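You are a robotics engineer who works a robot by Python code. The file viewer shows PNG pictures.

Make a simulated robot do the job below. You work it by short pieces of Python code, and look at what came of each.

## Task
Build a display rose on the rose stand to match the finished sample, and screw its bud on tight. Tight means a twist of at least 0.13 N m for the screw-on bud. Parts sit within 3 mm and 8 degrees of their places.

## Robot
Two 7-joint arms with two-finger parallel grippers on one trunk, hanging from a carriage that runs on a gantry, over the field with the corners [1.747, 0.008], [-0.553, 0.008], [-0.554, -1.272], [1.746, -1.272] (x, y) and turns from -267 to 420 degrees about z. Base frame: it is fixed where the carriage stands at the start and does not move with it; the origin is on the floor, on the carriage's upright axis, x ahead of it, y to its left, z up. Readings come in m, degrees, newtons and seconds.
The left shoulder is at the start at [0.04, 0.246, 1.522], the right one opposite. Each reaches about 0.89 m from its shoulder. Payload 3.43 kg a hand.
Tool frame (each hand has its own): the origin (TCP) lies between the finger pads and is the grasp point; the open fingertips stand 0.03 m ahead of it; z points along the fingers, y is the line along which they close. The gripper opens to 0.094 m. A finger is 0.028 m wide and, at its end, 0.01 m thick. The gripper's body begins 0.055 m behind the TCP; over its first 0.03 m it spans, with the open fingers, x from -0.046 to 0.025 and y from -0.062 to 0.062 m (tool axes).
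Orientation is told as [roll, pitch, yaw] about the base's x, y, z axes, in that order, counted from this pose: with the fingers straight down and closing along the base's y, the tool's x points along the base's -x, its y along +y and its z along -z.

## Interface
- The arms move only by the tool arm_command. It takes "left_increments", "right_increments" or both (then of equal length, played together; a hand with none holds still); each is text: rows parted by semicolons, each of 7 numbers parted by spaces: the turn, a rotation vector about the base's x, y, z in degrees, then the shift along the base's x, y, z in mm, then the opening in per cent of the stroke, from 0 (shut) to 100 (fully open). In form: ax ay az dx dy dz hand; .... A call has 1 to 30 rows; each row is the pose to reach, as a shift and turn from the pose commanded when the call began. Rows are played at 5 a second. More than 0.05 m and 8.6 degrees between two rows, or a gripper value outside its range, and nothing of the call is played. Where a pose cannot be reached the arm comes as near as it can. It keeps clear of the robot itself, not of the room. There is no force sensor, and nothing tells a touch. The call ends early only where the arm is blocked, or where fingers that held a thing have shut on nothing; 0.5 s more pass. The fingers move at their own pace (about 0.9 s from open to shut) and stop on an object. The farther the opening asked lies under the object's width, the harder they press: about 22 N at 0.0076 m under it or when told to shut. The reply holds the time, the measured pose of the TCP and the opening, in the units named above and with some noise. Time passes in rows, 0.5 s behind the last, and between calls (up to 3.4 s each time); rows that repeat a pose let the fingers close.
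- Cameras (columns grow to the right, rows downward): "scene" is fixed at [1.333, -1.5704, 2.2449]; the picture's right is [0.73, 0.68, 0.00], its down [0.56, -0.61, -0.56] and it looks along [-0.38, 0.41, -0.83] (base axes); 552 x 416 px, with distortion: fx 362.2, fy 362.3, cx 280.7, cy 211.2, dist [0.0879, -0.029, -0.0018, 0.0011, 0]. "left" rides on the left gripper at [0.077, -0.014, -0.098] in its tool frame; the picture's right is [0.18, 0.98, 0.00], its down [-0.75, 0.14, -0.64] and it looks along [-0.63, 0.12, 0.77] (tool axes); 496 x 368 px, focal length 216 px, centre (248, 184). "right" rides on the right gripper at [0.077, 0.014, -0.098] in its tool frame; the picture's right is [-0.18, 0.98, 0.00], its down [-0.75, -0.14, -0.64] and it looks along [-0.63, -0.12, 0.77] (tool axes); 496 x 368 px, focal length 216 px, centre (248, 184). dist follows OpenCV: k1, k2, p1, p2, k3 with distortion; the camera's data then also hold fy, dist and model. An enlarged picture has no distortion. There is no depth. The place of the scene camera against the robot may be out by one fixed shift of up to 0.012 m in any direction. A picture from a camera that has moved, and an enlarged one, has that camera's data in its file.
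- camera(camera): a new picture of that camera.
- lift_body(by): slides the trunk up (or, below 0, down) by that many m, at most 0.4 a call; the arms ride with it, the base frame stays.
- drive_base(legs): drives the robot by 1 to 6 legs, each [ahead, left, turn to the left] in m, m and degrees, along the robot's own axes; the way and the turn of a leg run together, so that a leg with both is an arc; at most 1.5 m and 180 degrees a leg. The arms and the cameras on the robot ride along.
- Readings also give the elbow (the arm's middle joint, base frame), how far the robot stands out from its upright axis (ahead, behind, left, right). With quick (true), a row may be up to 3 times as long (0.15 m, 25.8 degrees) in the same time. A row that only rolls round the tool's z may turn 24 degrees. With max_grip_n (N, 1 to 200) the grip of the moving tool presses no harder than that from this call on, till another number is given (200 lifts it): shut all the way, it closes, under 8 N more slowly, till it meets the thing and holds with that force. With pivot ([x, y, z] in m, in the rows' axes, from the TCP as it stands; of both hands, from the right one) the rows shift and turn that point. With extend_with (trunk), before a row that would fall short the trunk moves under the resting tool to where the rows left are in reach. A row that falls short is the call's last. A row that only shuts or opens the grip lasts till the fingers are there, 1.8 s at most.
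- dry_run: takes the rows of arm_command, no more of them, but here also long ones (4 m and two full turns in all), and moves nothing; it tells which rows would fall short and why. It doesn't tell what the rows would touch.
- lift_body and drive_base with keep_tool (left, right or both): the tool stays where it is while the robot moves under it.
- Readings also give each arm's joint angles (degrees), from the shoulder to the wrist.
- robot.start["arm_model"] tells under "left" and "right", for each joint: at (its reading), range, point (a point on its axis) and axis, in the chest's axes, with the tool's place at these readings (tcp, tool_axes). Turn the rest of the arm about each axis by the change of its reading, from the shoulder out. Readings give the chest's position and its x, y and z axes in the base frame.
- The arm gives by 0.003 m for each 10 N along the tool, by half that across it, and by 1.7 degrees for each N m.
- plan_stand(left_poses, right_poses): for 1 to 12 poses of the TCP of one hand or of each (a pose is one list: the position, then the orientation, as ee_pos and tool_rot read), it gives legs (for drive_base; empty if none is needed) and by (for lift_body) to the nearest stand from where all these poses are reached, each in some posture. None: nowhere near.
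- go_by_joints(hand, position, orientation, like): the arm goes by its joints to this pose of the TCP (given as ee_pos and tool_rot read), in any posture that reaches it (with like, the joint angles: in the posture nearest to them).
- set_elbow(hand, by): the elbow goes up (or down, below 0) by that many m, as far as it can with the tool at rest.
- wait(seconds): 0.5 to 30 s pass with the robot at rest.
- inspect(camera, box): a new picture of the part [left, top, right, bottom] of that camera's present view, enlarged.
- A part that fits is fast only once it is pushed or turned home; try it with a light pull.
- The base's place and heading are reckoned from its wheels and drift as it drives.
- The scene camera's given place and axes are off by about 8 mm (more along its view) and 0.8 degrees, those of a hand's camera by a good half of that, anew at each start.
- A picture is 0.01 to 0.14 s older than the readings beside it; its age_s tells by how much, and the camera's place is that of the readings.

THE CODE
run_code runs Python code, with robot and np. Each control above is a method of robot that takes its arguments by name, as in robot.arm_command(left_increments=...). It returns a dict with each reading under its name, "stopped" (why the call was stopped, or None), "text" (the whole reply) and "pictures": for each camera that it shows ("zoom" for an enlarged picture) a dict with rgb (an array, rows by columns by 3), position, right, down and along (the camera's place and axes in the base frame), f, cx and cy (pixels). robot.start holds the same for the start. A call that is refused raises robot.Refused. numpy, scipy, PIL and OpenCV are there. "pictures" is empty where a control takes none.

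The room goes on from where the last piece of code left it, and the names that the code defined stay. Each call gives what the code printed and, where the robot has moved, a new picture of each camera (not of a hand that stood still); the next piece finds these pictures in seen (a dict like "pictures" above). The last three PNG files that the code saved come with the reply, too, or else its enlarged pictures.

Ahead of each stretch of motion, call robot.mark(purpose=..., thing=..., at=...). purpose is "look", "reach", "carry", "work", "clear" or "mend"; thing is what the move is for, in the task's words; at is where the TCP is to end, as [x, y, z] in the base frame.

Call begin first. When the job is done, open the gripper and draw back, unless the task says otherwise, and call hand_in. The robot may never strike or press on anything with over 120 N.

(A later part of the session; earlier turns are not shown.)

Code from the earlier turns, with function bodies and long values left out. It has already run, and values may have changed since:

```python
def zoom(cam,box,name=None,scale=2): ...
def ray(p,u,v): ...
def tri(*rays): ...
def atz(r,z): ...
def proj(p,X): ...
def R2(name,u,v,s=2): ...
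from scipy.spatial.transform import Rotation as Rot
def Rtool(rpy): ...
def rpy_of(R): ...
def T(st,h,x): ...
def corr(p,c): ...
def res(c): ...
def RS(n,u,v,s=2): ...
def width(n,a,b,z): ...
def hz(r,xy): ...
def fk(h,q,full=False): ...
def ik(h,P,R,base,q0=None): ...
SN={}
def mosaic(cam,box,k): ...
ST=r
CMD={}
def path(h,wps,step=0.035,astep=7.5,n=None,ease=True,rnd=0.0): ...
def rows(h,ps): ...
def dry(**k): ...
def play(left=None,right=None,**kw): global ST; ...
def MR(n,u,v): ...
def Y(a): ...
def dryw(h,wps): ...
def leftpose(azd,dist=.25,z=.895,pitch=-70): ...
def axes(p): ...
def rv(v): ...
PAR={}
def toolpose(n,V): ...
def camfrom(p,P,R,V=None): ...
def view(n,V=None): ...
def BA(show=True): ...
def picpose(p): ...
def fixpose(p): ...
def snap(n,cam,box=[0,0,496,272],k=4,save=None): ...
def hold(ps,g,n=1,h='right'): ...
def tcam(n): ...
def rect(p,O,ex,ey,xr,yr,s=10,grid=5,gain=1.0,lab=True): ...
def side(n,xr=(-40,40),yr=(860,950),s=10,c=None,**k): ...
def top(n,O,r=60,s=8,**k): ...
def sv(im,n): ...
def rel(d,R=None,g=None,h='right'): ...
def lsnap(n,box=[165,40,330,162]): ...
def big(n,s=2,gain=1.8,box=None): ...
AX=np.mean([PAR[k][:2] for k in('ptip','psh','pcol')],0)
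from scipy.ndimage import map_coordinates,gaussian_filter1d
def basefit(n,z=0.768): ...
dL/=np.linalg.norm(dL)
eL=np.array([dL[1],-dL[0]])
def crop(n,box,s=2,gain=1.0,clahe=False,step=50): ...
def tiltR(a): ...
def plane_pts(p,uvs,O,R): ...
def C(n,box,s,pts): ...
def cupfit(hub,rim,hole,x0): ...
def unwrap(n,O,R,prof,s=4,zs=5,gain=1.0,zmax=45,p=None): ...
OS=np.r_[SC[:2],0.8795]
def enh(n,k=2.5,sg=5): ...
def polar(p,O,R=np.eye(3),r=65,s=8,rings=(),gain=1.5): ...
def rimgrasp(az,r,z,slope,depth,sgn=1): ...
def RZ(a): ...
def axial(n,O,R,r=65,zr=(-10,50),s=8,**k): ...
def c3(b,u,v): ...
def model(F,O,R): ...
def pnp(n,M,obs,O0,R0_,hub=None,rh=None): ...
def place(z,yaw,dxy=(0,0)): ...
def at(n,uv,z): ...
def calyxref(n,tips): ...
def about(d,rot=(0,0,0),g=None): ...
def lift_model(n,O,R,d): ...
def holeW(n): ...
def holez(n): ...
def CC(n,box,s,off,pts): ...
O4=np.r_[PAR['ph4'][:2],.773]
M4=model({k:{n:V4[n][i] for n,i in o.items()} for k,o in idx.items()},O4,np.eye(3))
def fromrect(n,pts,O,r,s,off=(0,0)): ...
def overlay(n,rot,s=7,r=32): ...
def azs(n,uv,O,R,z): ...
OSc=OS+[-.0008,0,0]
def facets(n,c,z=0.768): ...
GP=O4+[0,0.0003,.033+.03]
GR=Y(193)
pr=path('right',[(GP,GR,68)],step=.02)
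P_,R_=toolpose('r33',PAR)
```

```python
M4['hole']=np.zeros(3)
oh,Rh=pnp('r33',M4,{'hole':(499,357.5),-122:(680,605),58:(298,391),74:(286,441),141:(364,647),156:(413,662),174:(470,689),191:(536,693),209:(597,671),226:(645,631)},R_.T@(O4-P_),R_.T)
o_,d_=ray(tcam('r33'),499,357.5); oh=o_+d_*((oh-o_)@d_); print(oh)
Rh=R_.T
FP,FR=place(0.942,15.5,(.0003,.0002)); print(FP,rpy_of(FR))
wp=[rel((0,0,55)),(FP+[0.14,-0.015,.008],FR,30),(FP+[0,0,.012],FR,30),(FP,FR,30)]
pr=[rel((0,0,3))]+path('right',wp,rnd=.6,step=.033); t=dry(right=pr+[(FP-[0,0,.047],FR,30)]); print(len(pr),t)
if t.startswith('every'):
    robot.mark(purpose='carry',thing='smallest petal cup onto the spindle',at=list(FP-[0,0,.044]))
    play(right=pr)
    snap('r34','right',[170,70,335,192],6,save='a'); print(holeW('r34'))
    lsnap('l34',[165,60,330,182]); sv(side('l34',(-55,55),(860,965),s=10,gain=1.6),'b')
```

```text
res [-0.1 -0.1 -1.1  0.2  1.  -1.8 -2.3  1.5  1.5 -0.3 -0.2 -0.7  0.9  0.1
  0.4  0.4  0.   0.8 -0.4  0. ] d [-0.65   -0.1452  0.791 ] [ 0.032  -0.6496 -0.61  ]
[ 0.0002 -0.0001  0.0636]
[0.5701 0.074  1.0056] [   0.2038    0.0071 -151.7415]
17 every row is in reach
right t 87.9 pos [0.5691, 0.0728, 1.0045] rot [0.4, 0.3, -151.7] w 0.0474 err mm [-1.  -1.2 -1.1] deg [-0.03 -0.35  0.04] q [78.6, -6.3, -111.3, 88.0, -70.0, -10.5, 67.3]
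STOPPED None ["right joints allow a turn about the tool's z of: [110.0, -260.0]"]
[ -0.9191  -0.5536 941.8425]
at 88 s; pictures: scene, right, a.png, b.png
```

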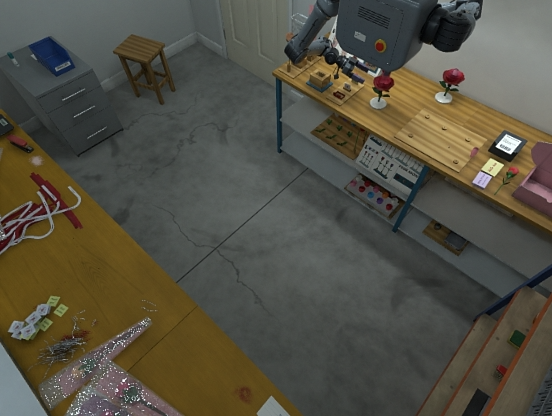

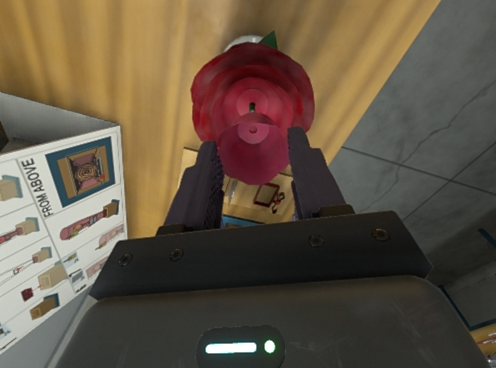

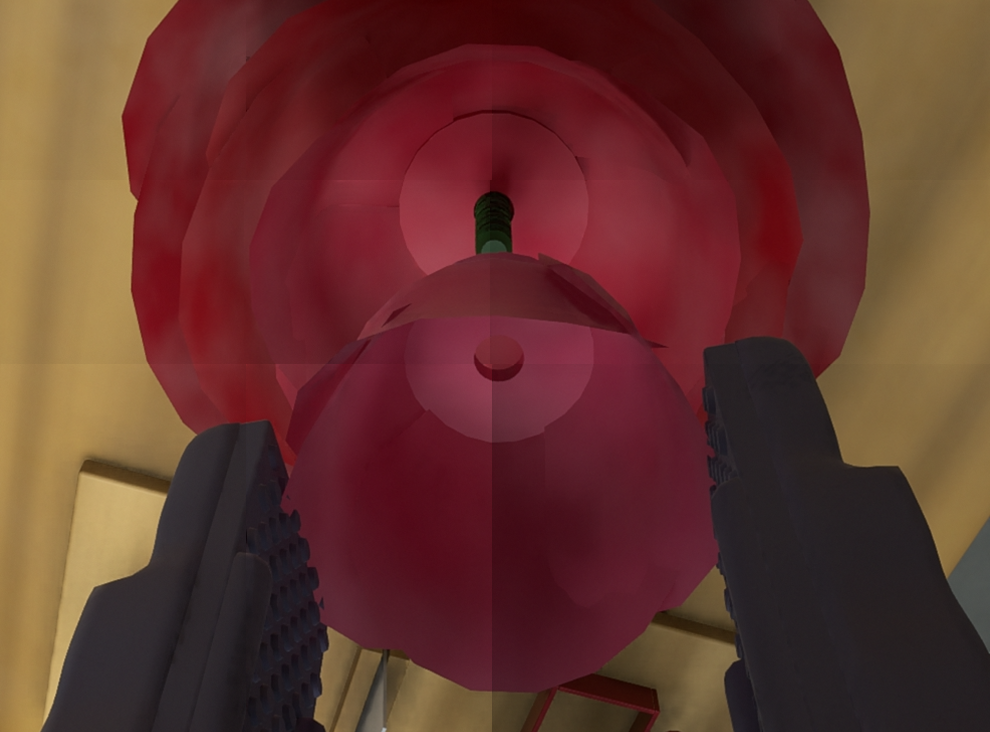

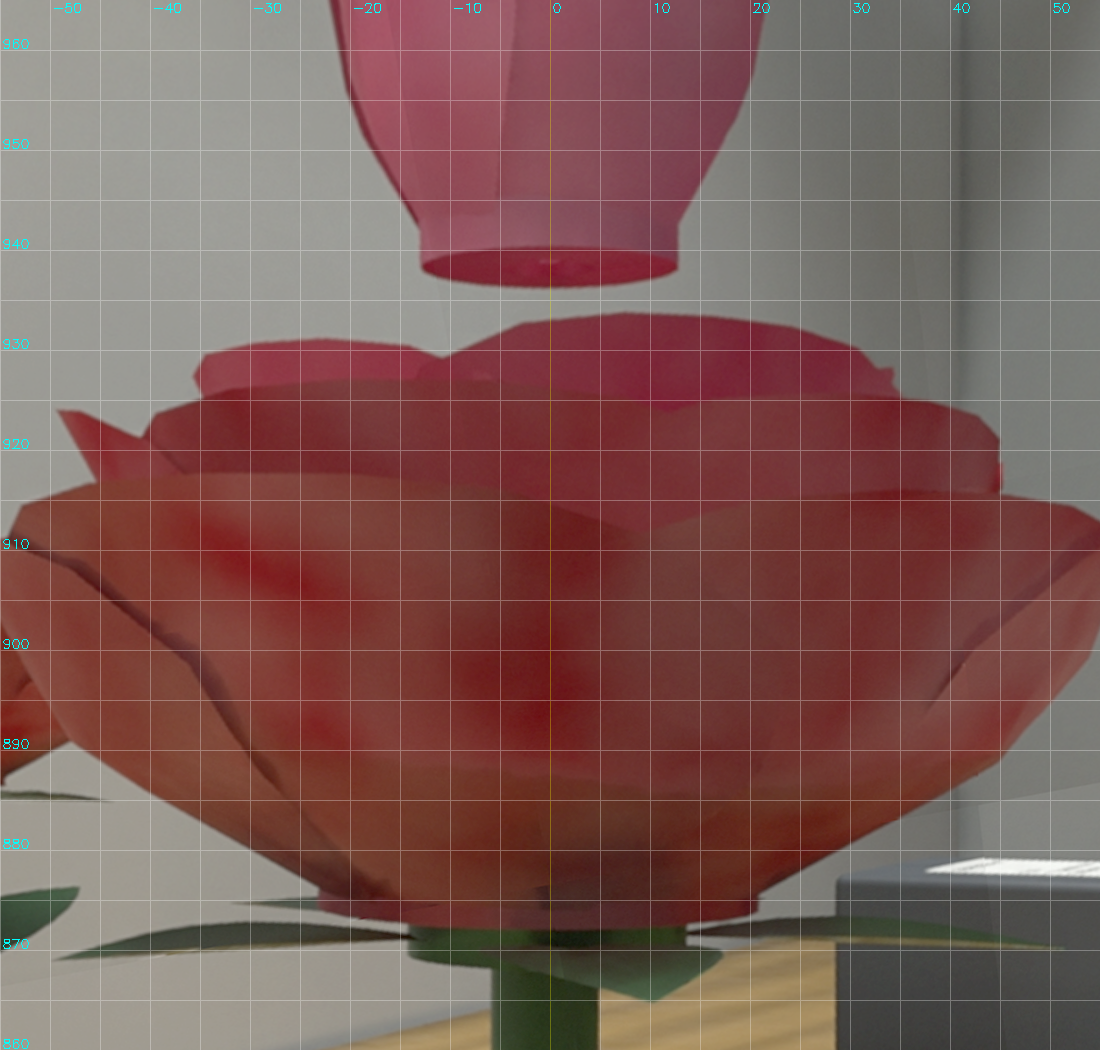

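```python
e=at('r34',(499,357.5),.9428)-at('r34',(494,252),.9051); print(e,e@eL,e@dL)
if np.linalg.norm(e)<1.5:
    c=-(0.5*(e@eL+0.4)*eL+(e@dL)*dL)*.9
    play(right=[about((c[0],c[1],z)) for z in (-7,-18,-27,-32,-33.8)])
    h=holez('r35'); sv(np.hstack([top('r35',[*AX,h[2]/1000],8,35,gain=2,grid=1),top('r35',[*AX,h[2]/1000],28,10,gain=2)]),'a')
```

```text
[ 0.2902 -0.2763] 0.37228703302343324 0.1482098159728931
right t 89.2 pos [0.5699, 0.0737, 0.9717] rot [0.3, 0.3, -151.7] w 0.0474 err mm [ 0.1 -0.5 -0.1] deg [ 0.05 -0.3   0.04] q [75.2, -7.2, -114.0, 83.6, -66.9, -12.1, 64.2]
STOPPED None ["right joints allow a turn about the tool's z of: [120.0, -250.0]"]
hole [ -0.5941   0.6048 907.0959]
at 89 s; pictures: scene, right, a.png
```

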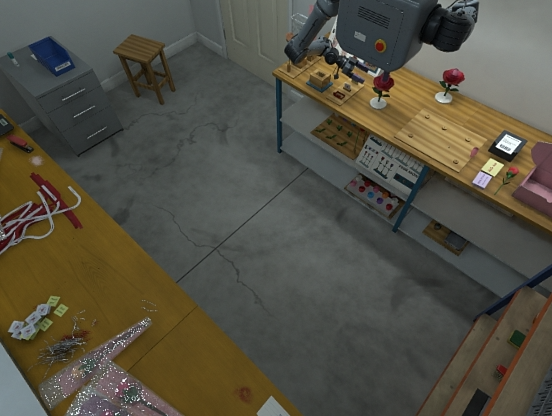

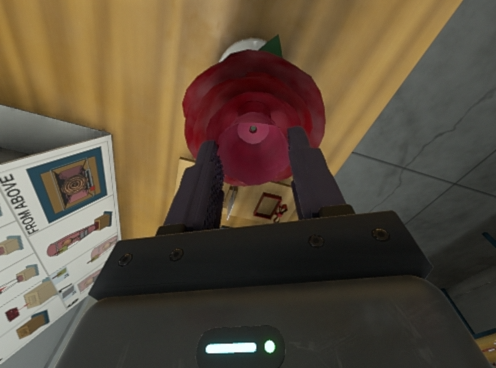

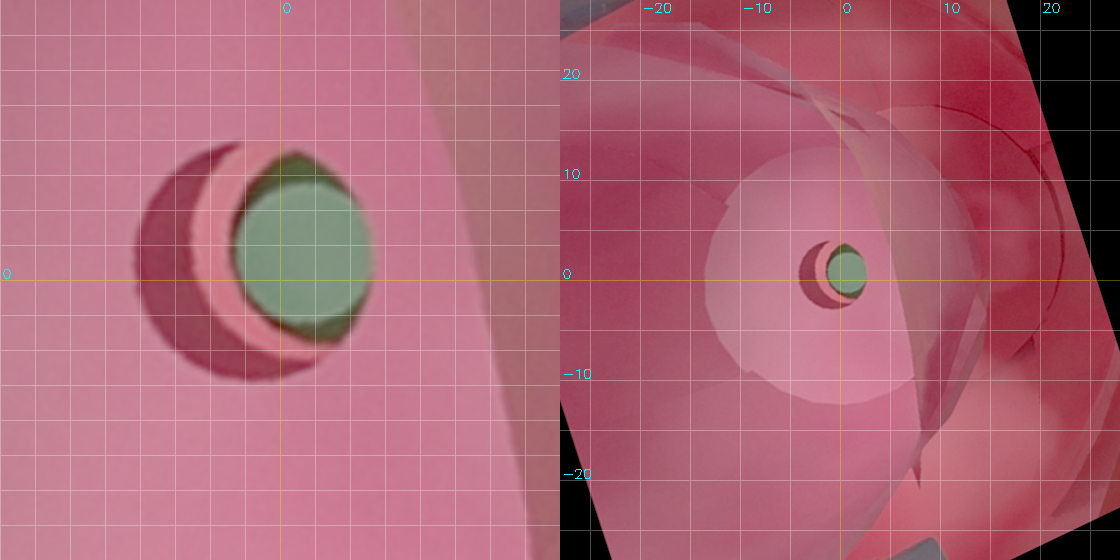

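```python
play(right=[about((.1,0,z)) for z in (-2,-6,-9.5,-11)])
robot.mark(purpose='clear',thing='smallest petal cup',at=list(rel((0,0,25))[0]))
play(right=[rel((0,0,0),g=66)])
snap('r36','right',[170,70,335,192],6,save='a')
lsnap('l36',[165,60,330,182]); sv(side('l36',(-65,65),(860,950),s=9,gain=1.6),'b')
lsnap('l36b',[130,25,212,86])
B=np.array([1.1645,.053,.7678])
sv(np.hstack([axial(n,B,np.eye(3),25,(-15,75),8,gain=1.5) for n in('l36b','Ssb','r15','r16')]),'c')
```

```text
right t 90.3 pos [0.5696, 0.0728, 0.9612] rot [0.3, 0.3, -151.7] w 0.0474 err mm [-0.3 -1.4  0.4] deg [ 0.05 -0.3   0.04] q [74.1, -7.6, -114.8, 82.0, -65.8, -12.5, 63.1]
STOPPED None ["right joints allow a turn about the tool's z of: [120.0, -250.0]"]
right t 91.1 pos [0.5696, 0.0727, 0.9612] rot [0.3, 0.3, -151.7] w 0.0625 err mm [-0.3 -1.5  0.4] deg [ 0.05 -0.3   0.04] q [74.1, -7.6, -114.8, 82.0, -65.8, -12.5, 63.1]
STOPPED None ["right joints allow a turn about the tool's z of: [120.0, -250.0]"]
l36b right side azimuth -84.0 elev 9.0
Ssb right side azimuth 6.0 elev 42.0
r15 right side azimuth 152.0 elev 57.0
r16 right side azimuth 154.0 elev 40.0
at 91 s; pictures: scene, right, a.png, b.png, c.png
```

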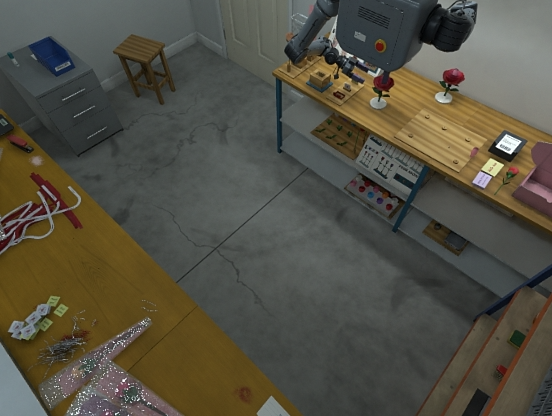

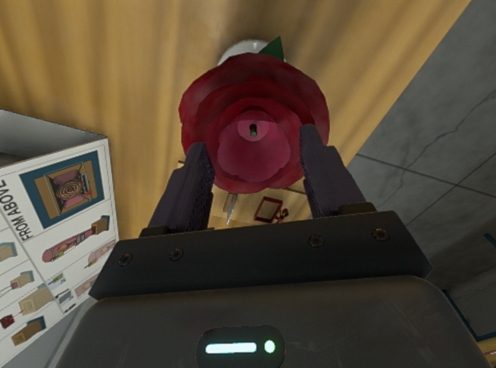

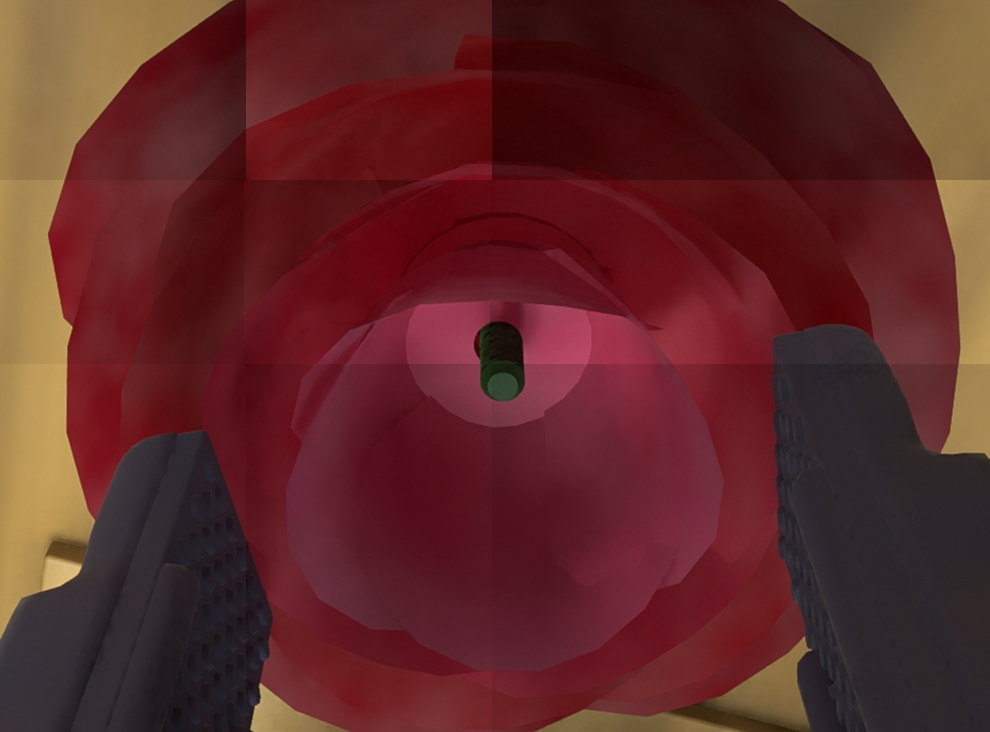

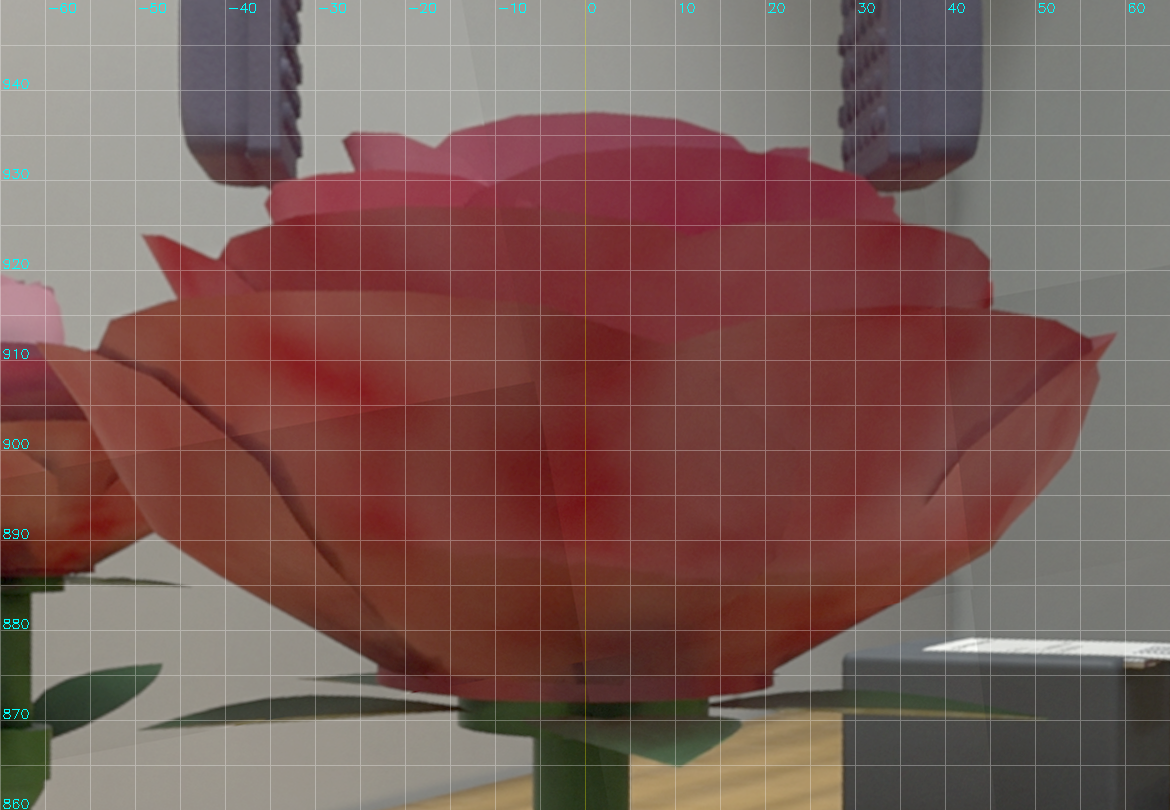

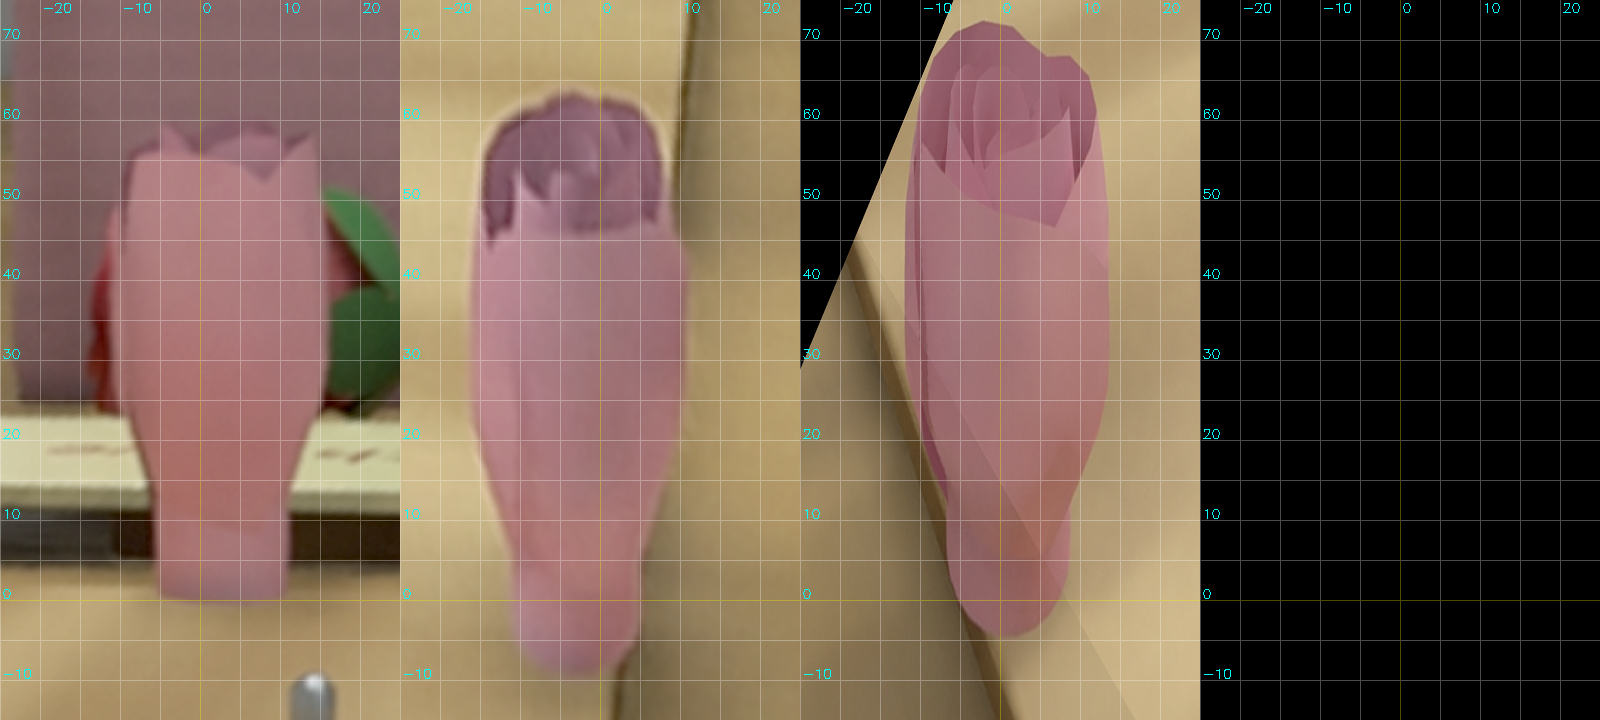

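```python
B=np.array([1.162,.0503,.768]); GP=B+[0,0,.0415+.03]; GR=Y(315); pre=GP+[0,0,.045]
wp=[rel((0,0,25),g=66),((.70,.07,.99),Y(235),62),(pre+[-.015,0,.02],Y(312),50),(pre,GR,50)]
pr=path('right',wp,rnd=.5,step=.04)
FP=np.r_[AX,.8943+.0715]
t=dry(right=pr+[(GP,GR,0),(GP+[0,0,.05],GR,0),(FP+[.1,0,.06],Y(420),0),(FP+[0,0,.06],Y(425),0),(FP,Y(425),0),(FP,Y(320),0),(FP,Y(215),0),(FP,Y(110),0)]); print(len(pr),t)
if t.startswith('every'):
    robot.mark(purpose='reach',thing='screw-on bud',at=list(GP))
    play(right=pr)
    snap('r37','right',[170,60,335,182],6,save='a'); print(SN['r37']['pos'],rpy_of(SN['r37']['Rt']),ST['right_elbow'])
    lsnap('l37',[130,25,212,86])
    sv(np.hstack([axial(n,B,np.eye(3),25,(-15,75),8,gain=1.5) for n in('l37','r37','r15')]),'c')
```

```text
18 right hand would fall short: row 21, 22, 23, 24 (row 21: joint 5, 7 at its end (1 is at the shoulder); short by 0.063 m and 32.0 degrees; another posture of the arm reaches the last pose; with extend_with the robot looks for a place from which the rows are in reach)
at 91 s; pictures: scene
```

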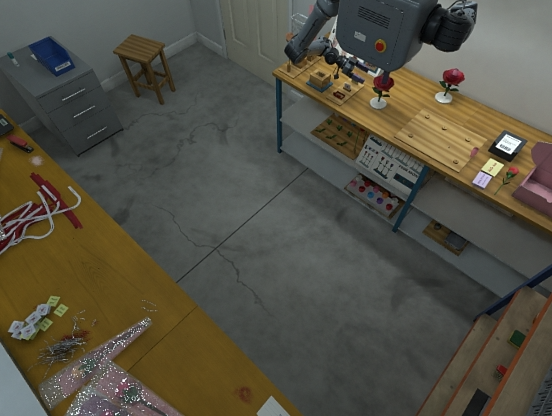

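```python
def rows(h,ps):
    o=[]; prev=np.zeros(3)
    for p,R,g in ps:
        a=np.degrees(Rot.from_matrix(R@CMD[h][1].T).as_rotvec()); d=(p-CMD[h][0])*1000; n=np.linalg.norm(a)
        if n>1e-6:
            b=a*(n-360)/n
            if np.linalg.norm(b-prev)<np.linalg.norm(a-prev): a=b
        prev=a; o.append(' '.join('%.3f'%x for x in (*a,*d,g)))
    return '; '.join(o)
for yb,ys in[(250,340),(260,370),(280,400),(280,425)]:
    GR=Y(yb)
    wp=[rel((0,0,25),g=66),((.70,.07,.99),Y(208+(yb-208)*.25),62),(pre+[-.015,0,.02],GR,50),(pre,GR,50)]
    pr=path('right',wp,rnd=.5,step=.04)
    print(yb,ys,len(pr),dry(right=pr+[(GP,GR,0),(GP+[0,0,.05],GR,0),(FP+[.12,0,.06],Y(yb+(ys-yb)*.78),0),(FP+[0,0,.06],Y(ys),0),(FP,Y(ys),0),(FP,Y(ys-100),0),(FP,Y(ys-200),0),(FP,Y(120),0)])[:160])
```

```text
250 340 17 every row is in reach
260 370 17 every row is in reach
280 400 17 every row is in reach
280 425 17 every row is in reach
at 91 s; pictures: scene
```

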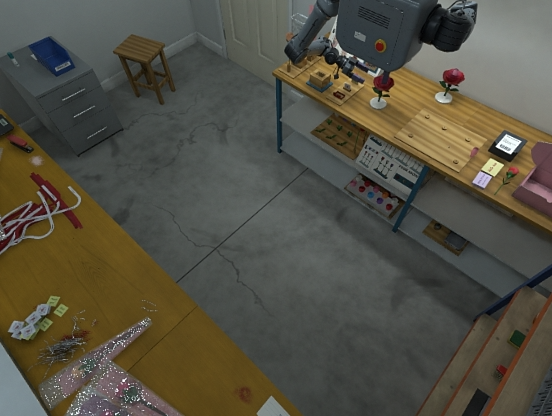

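```python
robot.mark(purpose='reach',thing='screw-on bud',at=list(GP))
play(right=pr)
snap('r37','right',[170,60,335,182],6,save='a'); print(SN['r37']['pos'],rpy_of(SN['r37']['Rt']),ST['right_elbow'])
lsnap('l37',[130,25,212,86])
sv(np.hstack([axial(n,B,np.eye(3),25,(-15,75),8,gain=1.5) for n in('l37','r37','r15')]),'c')
sv(np.hstack([top('r37',B+[0,0,z],22,12,gain=1.3) for z in (0,.033,.056)]),'b')
```

```text
right t 95.1 pos [1.1623, 0.05, 0.885] rot [-0.3, 0.1, -79.9] w 0.0461 err mm [ 0.3 -0.3  0.5] deg [0.05 0.31 0.1 ] q [65.9, 72.6, -121.0, 89.8, -35.8, -6.6, -83.3]
STOPPED None ["right joints allow a turn about the tool's z of: [260.0, -90.0]"]
[1.1627 0.0503 0.8845] [ -0.2293   0.0995 -79.8857] [1.2139, -0.1061, 1.3842]
l37 right side azimuth -84.0 elev 9.0
r37 right side azimuth -179.0 elev 70.0
r15 right side azimuth 151.0 elev 56.0
at 95 s; pictures: scene, right, a.png, c.png, b.png
```

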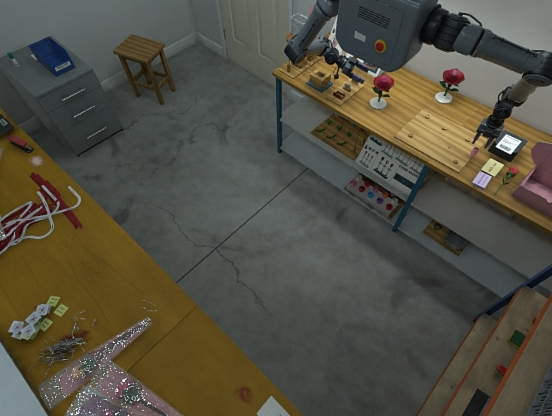

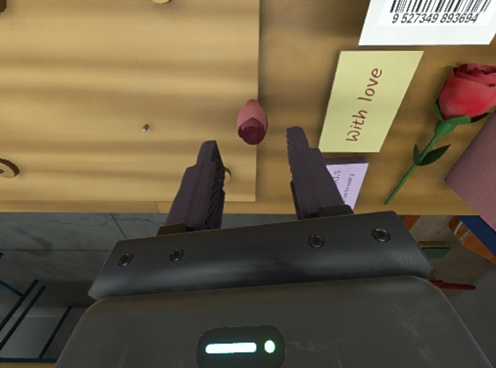

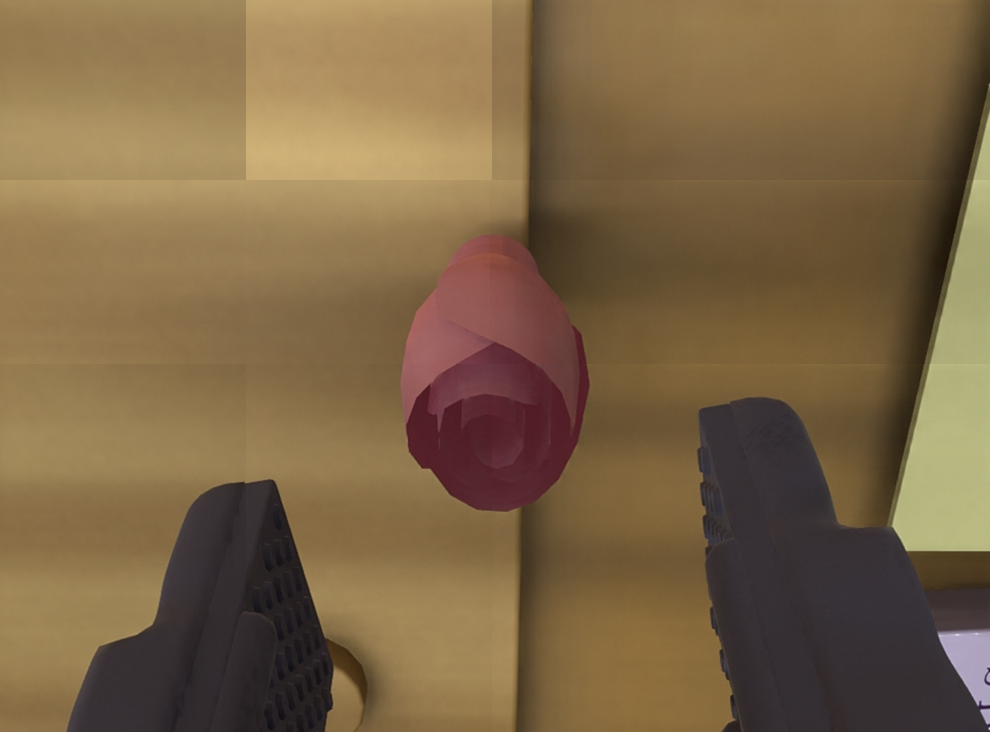

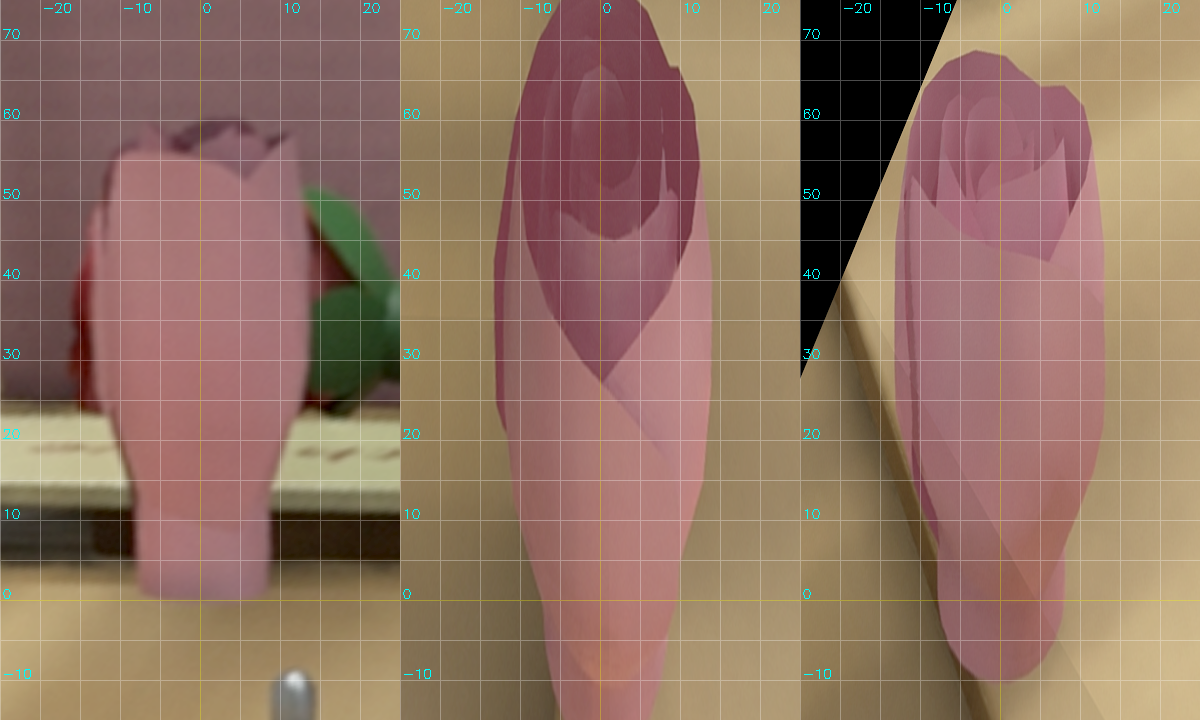

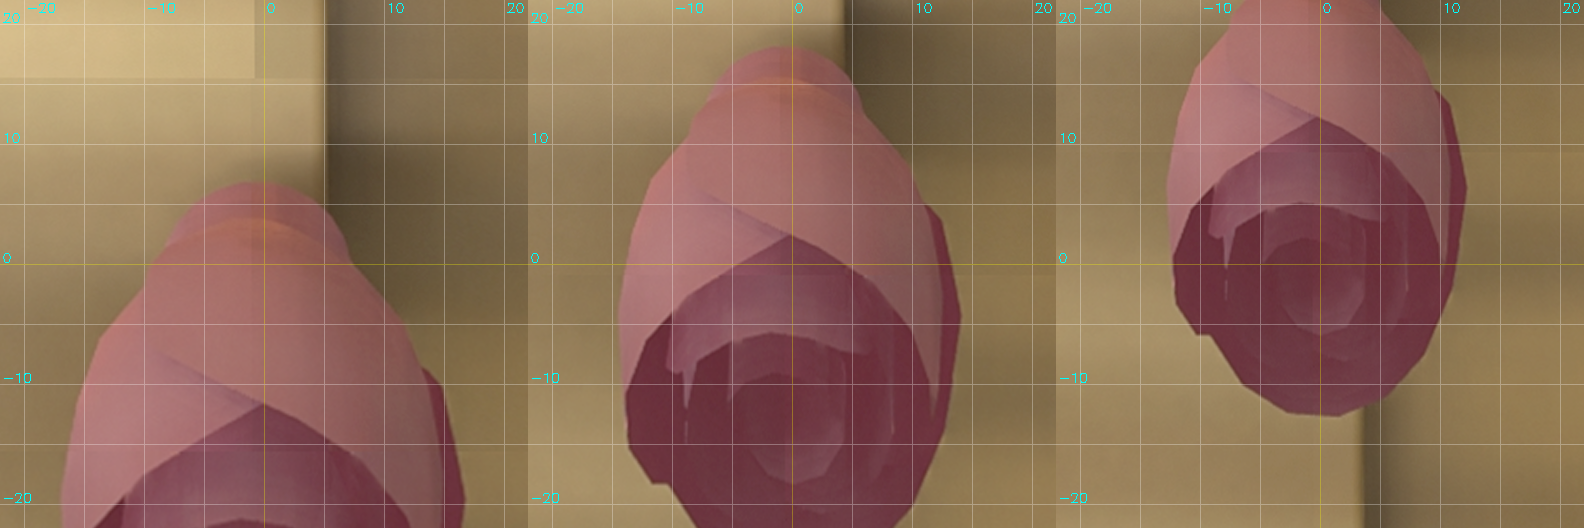

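```python
B=B+[-.001,-.0012,0]; GP=B+[0,0,.0715]
play(right=path('right',[(GP,GR,42)],step=.02))
snap('r38','right',[190,85,315,177],6,save='a'); print(SN['r38']['pos'],rpy_of(SN['r38']['Rt']))
def intool(n,z,r=18,s=14,**k): return rect(tcam(n),[0,0,z],[0,1,0],[1,0,0],(-r,r),(-r,r),s,**k)
sv(np.hstack([intool('r38',z,gain=1.5) for z in (.0715,.0715-.036,.0715-.056)]),'b')
lsnap('l38',[130,25,212,86]); sv(axial('l38',B,np.eye(3),35,(-15,85),8,gain=1.5),'c')
```

```text
right t 96.3 pos [1.1604, 0.0498, 0.8379] rot [-0.3, -0.1, -79.9] w 0.0402 err mm [-0.6  0.7 -1.6] deg [-0.15  0.28  0.1 ] q [59.4, 65.9, -121.3, 81.5, -29.7, -4.4, -82.3]
STOPPED None ["right joints allow a turn about the tool's z of: [270.0, -100.0]"]
[1.1604 0.049  0.839 ] [ -0.3084  -0.0711 -79.9172]
l38 right side azimuth -84.0 elev 9.0
at 96 s; pictures: scene, right, a.png, b.png, c.png
```

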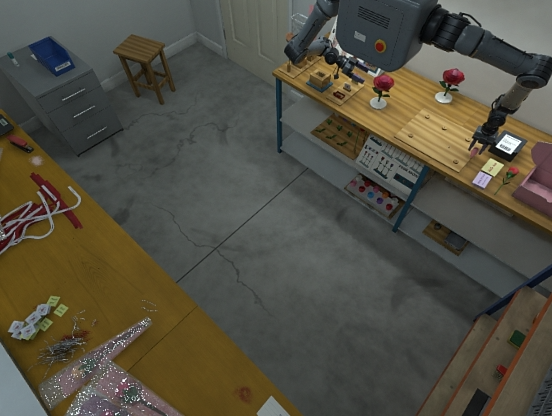

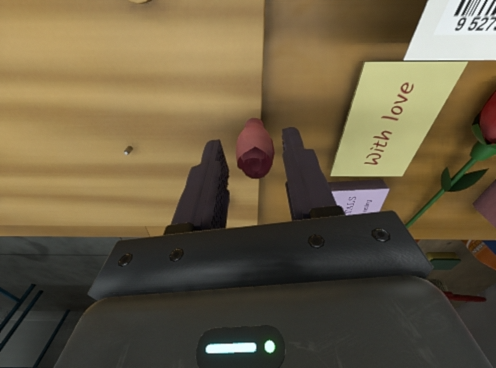

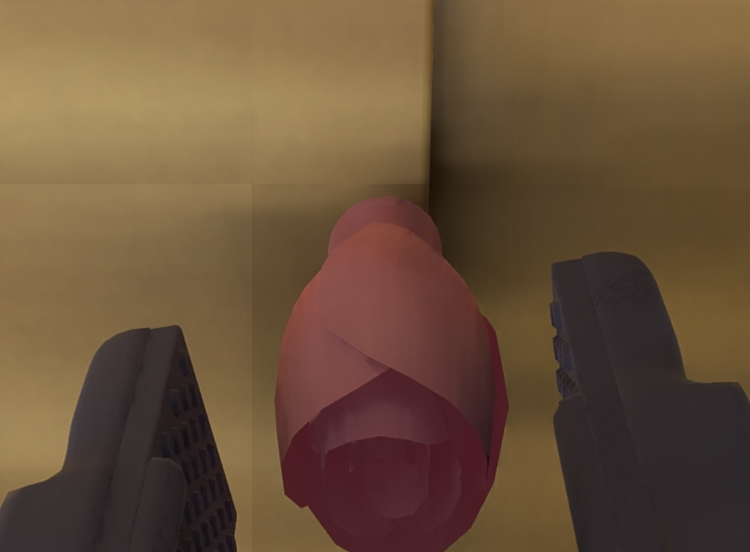

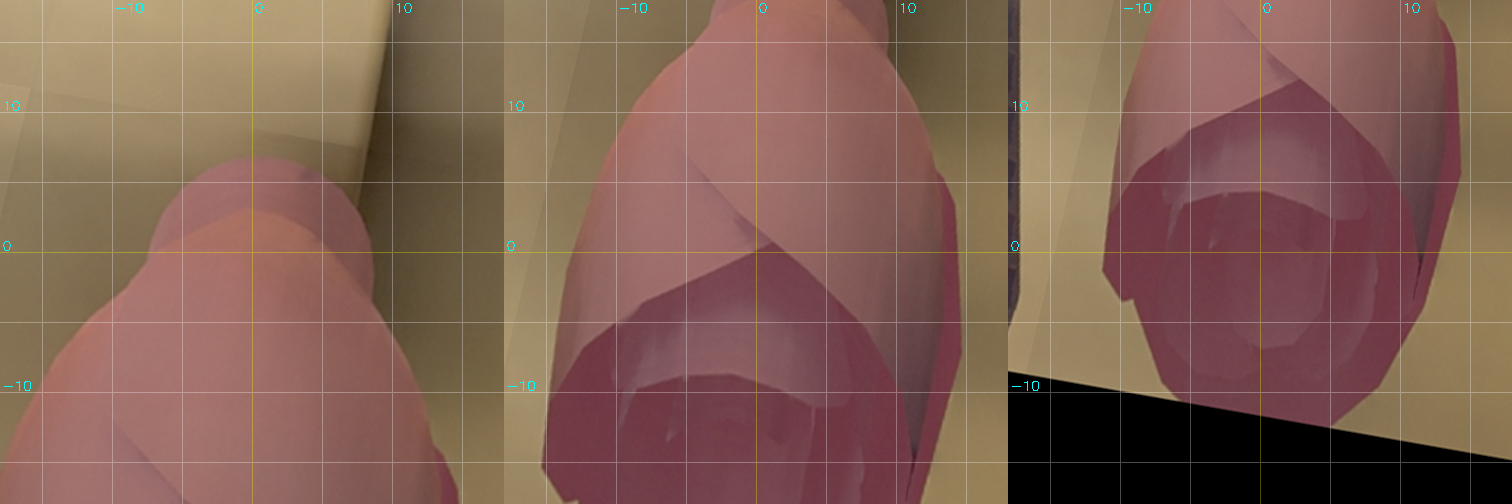

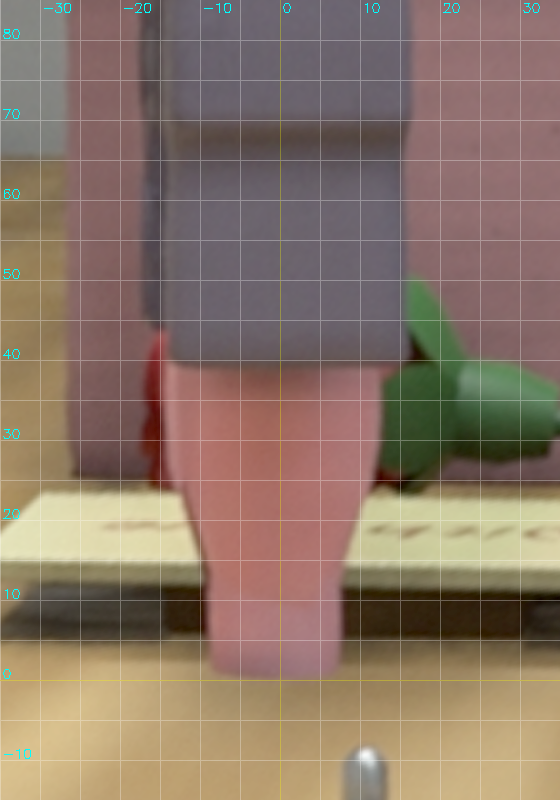

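```python
play(right=[rel(CMD['right'][1]@[-.3,.4,-.8],g=0)],max_grip_n=12)
snap('r39','right',[190,95,315,187],6,save='a'); print(SN['r39']['pos'],rpy_of(SN['r39']['Rt']))
sv(np.hstack([intool('r39',z,gain=1.5) for z in (.0715,.0715-.036,.0715-.056)]),'b')
lsnap('l39',[130,25,212,86]); sv(axial('l39',B,np.eye(3),35,(-15,85),8,gain=1.5),'c')
```

```text
right t 97.3 pos [1.16, 0.0486, 0.8391] rot [0.0, 0.2, -79.8] w 0.026 err mm [-1.4 -0.3 -1.2] deg [0.2  0.04 0.2 ] q [59.5, 66.3, -121.3, 81.9, -29.6, -4.9, -82.4]
STOPPED None ["right joints allow a turn about the tool's z of: [270.0, -100.0]"]
[1.16   0.0489 0.8401] [ -0.0044   0.1333 -79.8076]
l39 right side azimuth -84.0 elev 9.0
at 97 s; pictures: scene, right, a.png, b.png, c.png
```

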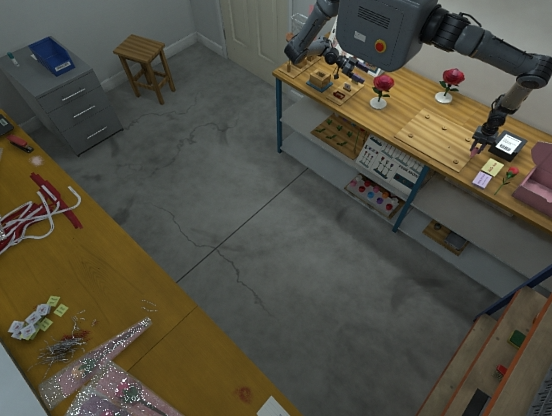

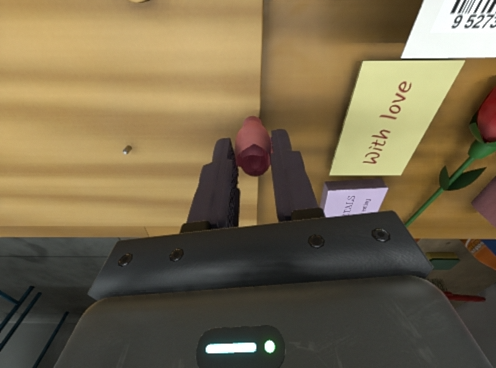

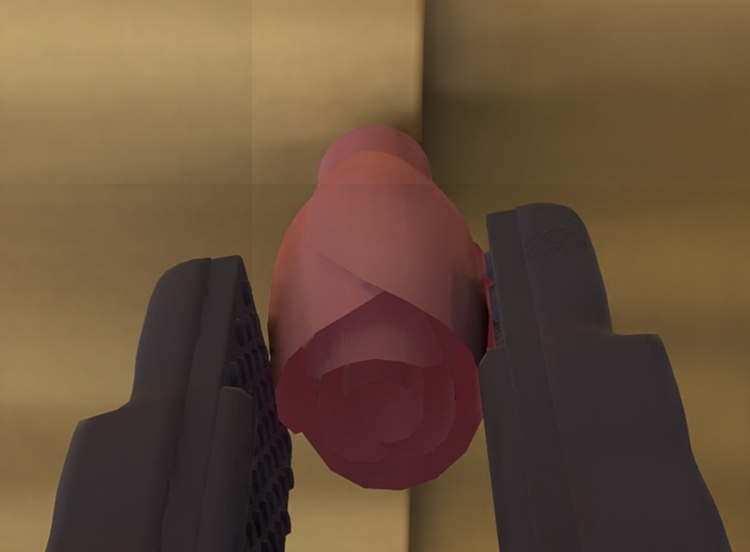

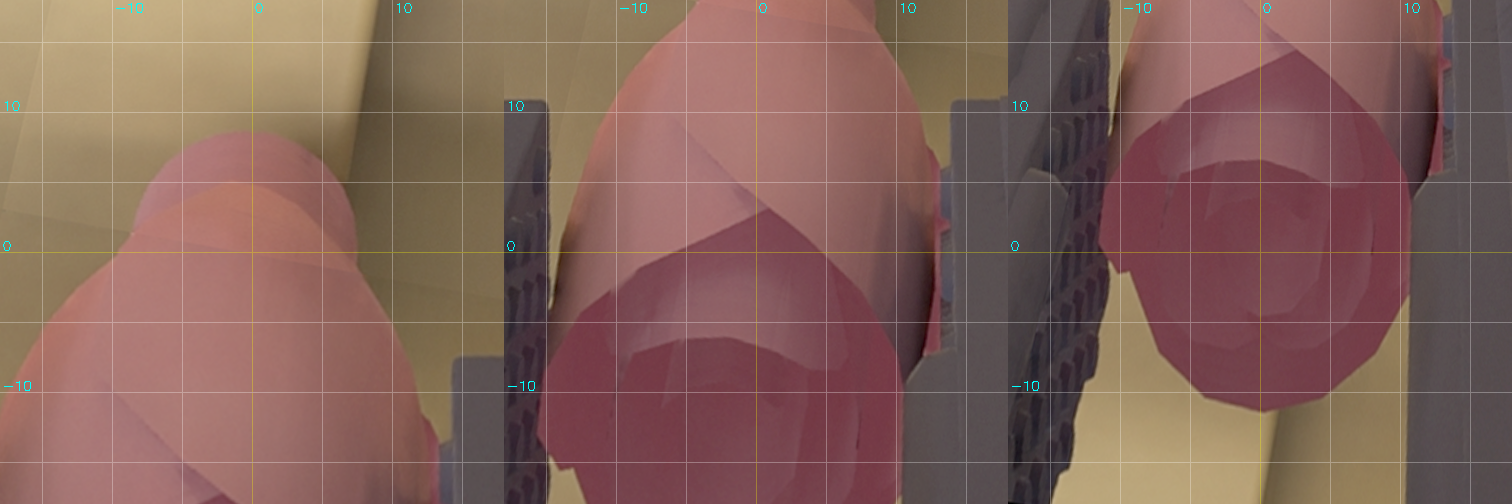

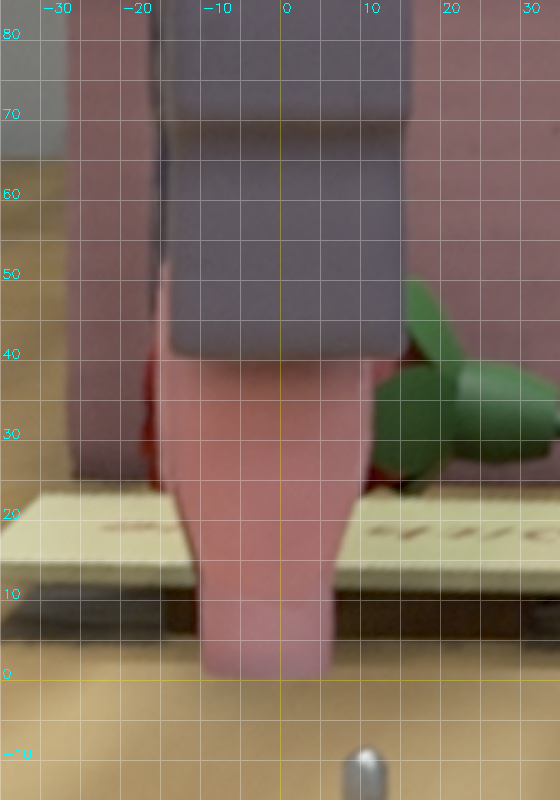

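```python
oh=np.array([.0008,-.0005,.071]); FR=Y(415); FP=np.r_[AX+[.0002,.0004],.9405]-FR@oh
wp=[rel((0,0,50),R=Y(287)),(FP+[0.30,-0.012,.005],Y(350),0),(FP+[0,0,.012],Y(413),0),(FP,FR,0)]
pr=[rel((0,0,3))]+path('right',wp,rnd=.6,step=.037,astep=8); t=dry(right=pr+[(FP-[0,0,.046],Y(y),0) for y in(415,315,215,115)]); print(len(pr),t)
if t.startswith('every'):
    robot.mark(purpose='carry',thing='screw-on bud onto the spindle',at=list(FP-[0,0,.036]))
    play(right=pr)
    snap('r40','right',[170,70,335,192],6,save='a'); print(holeW('r40'))
    lsnap('l40',[165,60,330,200]); sv(side('l40',(-55,55),(860,1010),s=8,gain=1.6),'b')
    sv(np.hstack([intool('r40',z,gain=1.5) for z in (.0715,.0715-.036,.0715-.056)]),'c')
```

```text
21 every row is in reach
right t 102.0 pos [0.5686, 0.0736, 1.0113] rot [-0.1, 0.0, 54.9] w 0.026 err mm [-1.6 -1.5 -0.2] deg [-0.06 -0.08 -0.1 ] q [81.3, -6.7, -113.1, 89.6, -67.9, -8.5, -137.5]
STOPPED None ["right joints allow a turn about the tool's z of: [310.0, -50.0]"]
[ -1.0083  -1.4852 940.2462]
at 102 s; pictures: scene, right, a.png, b.png, c.png
```

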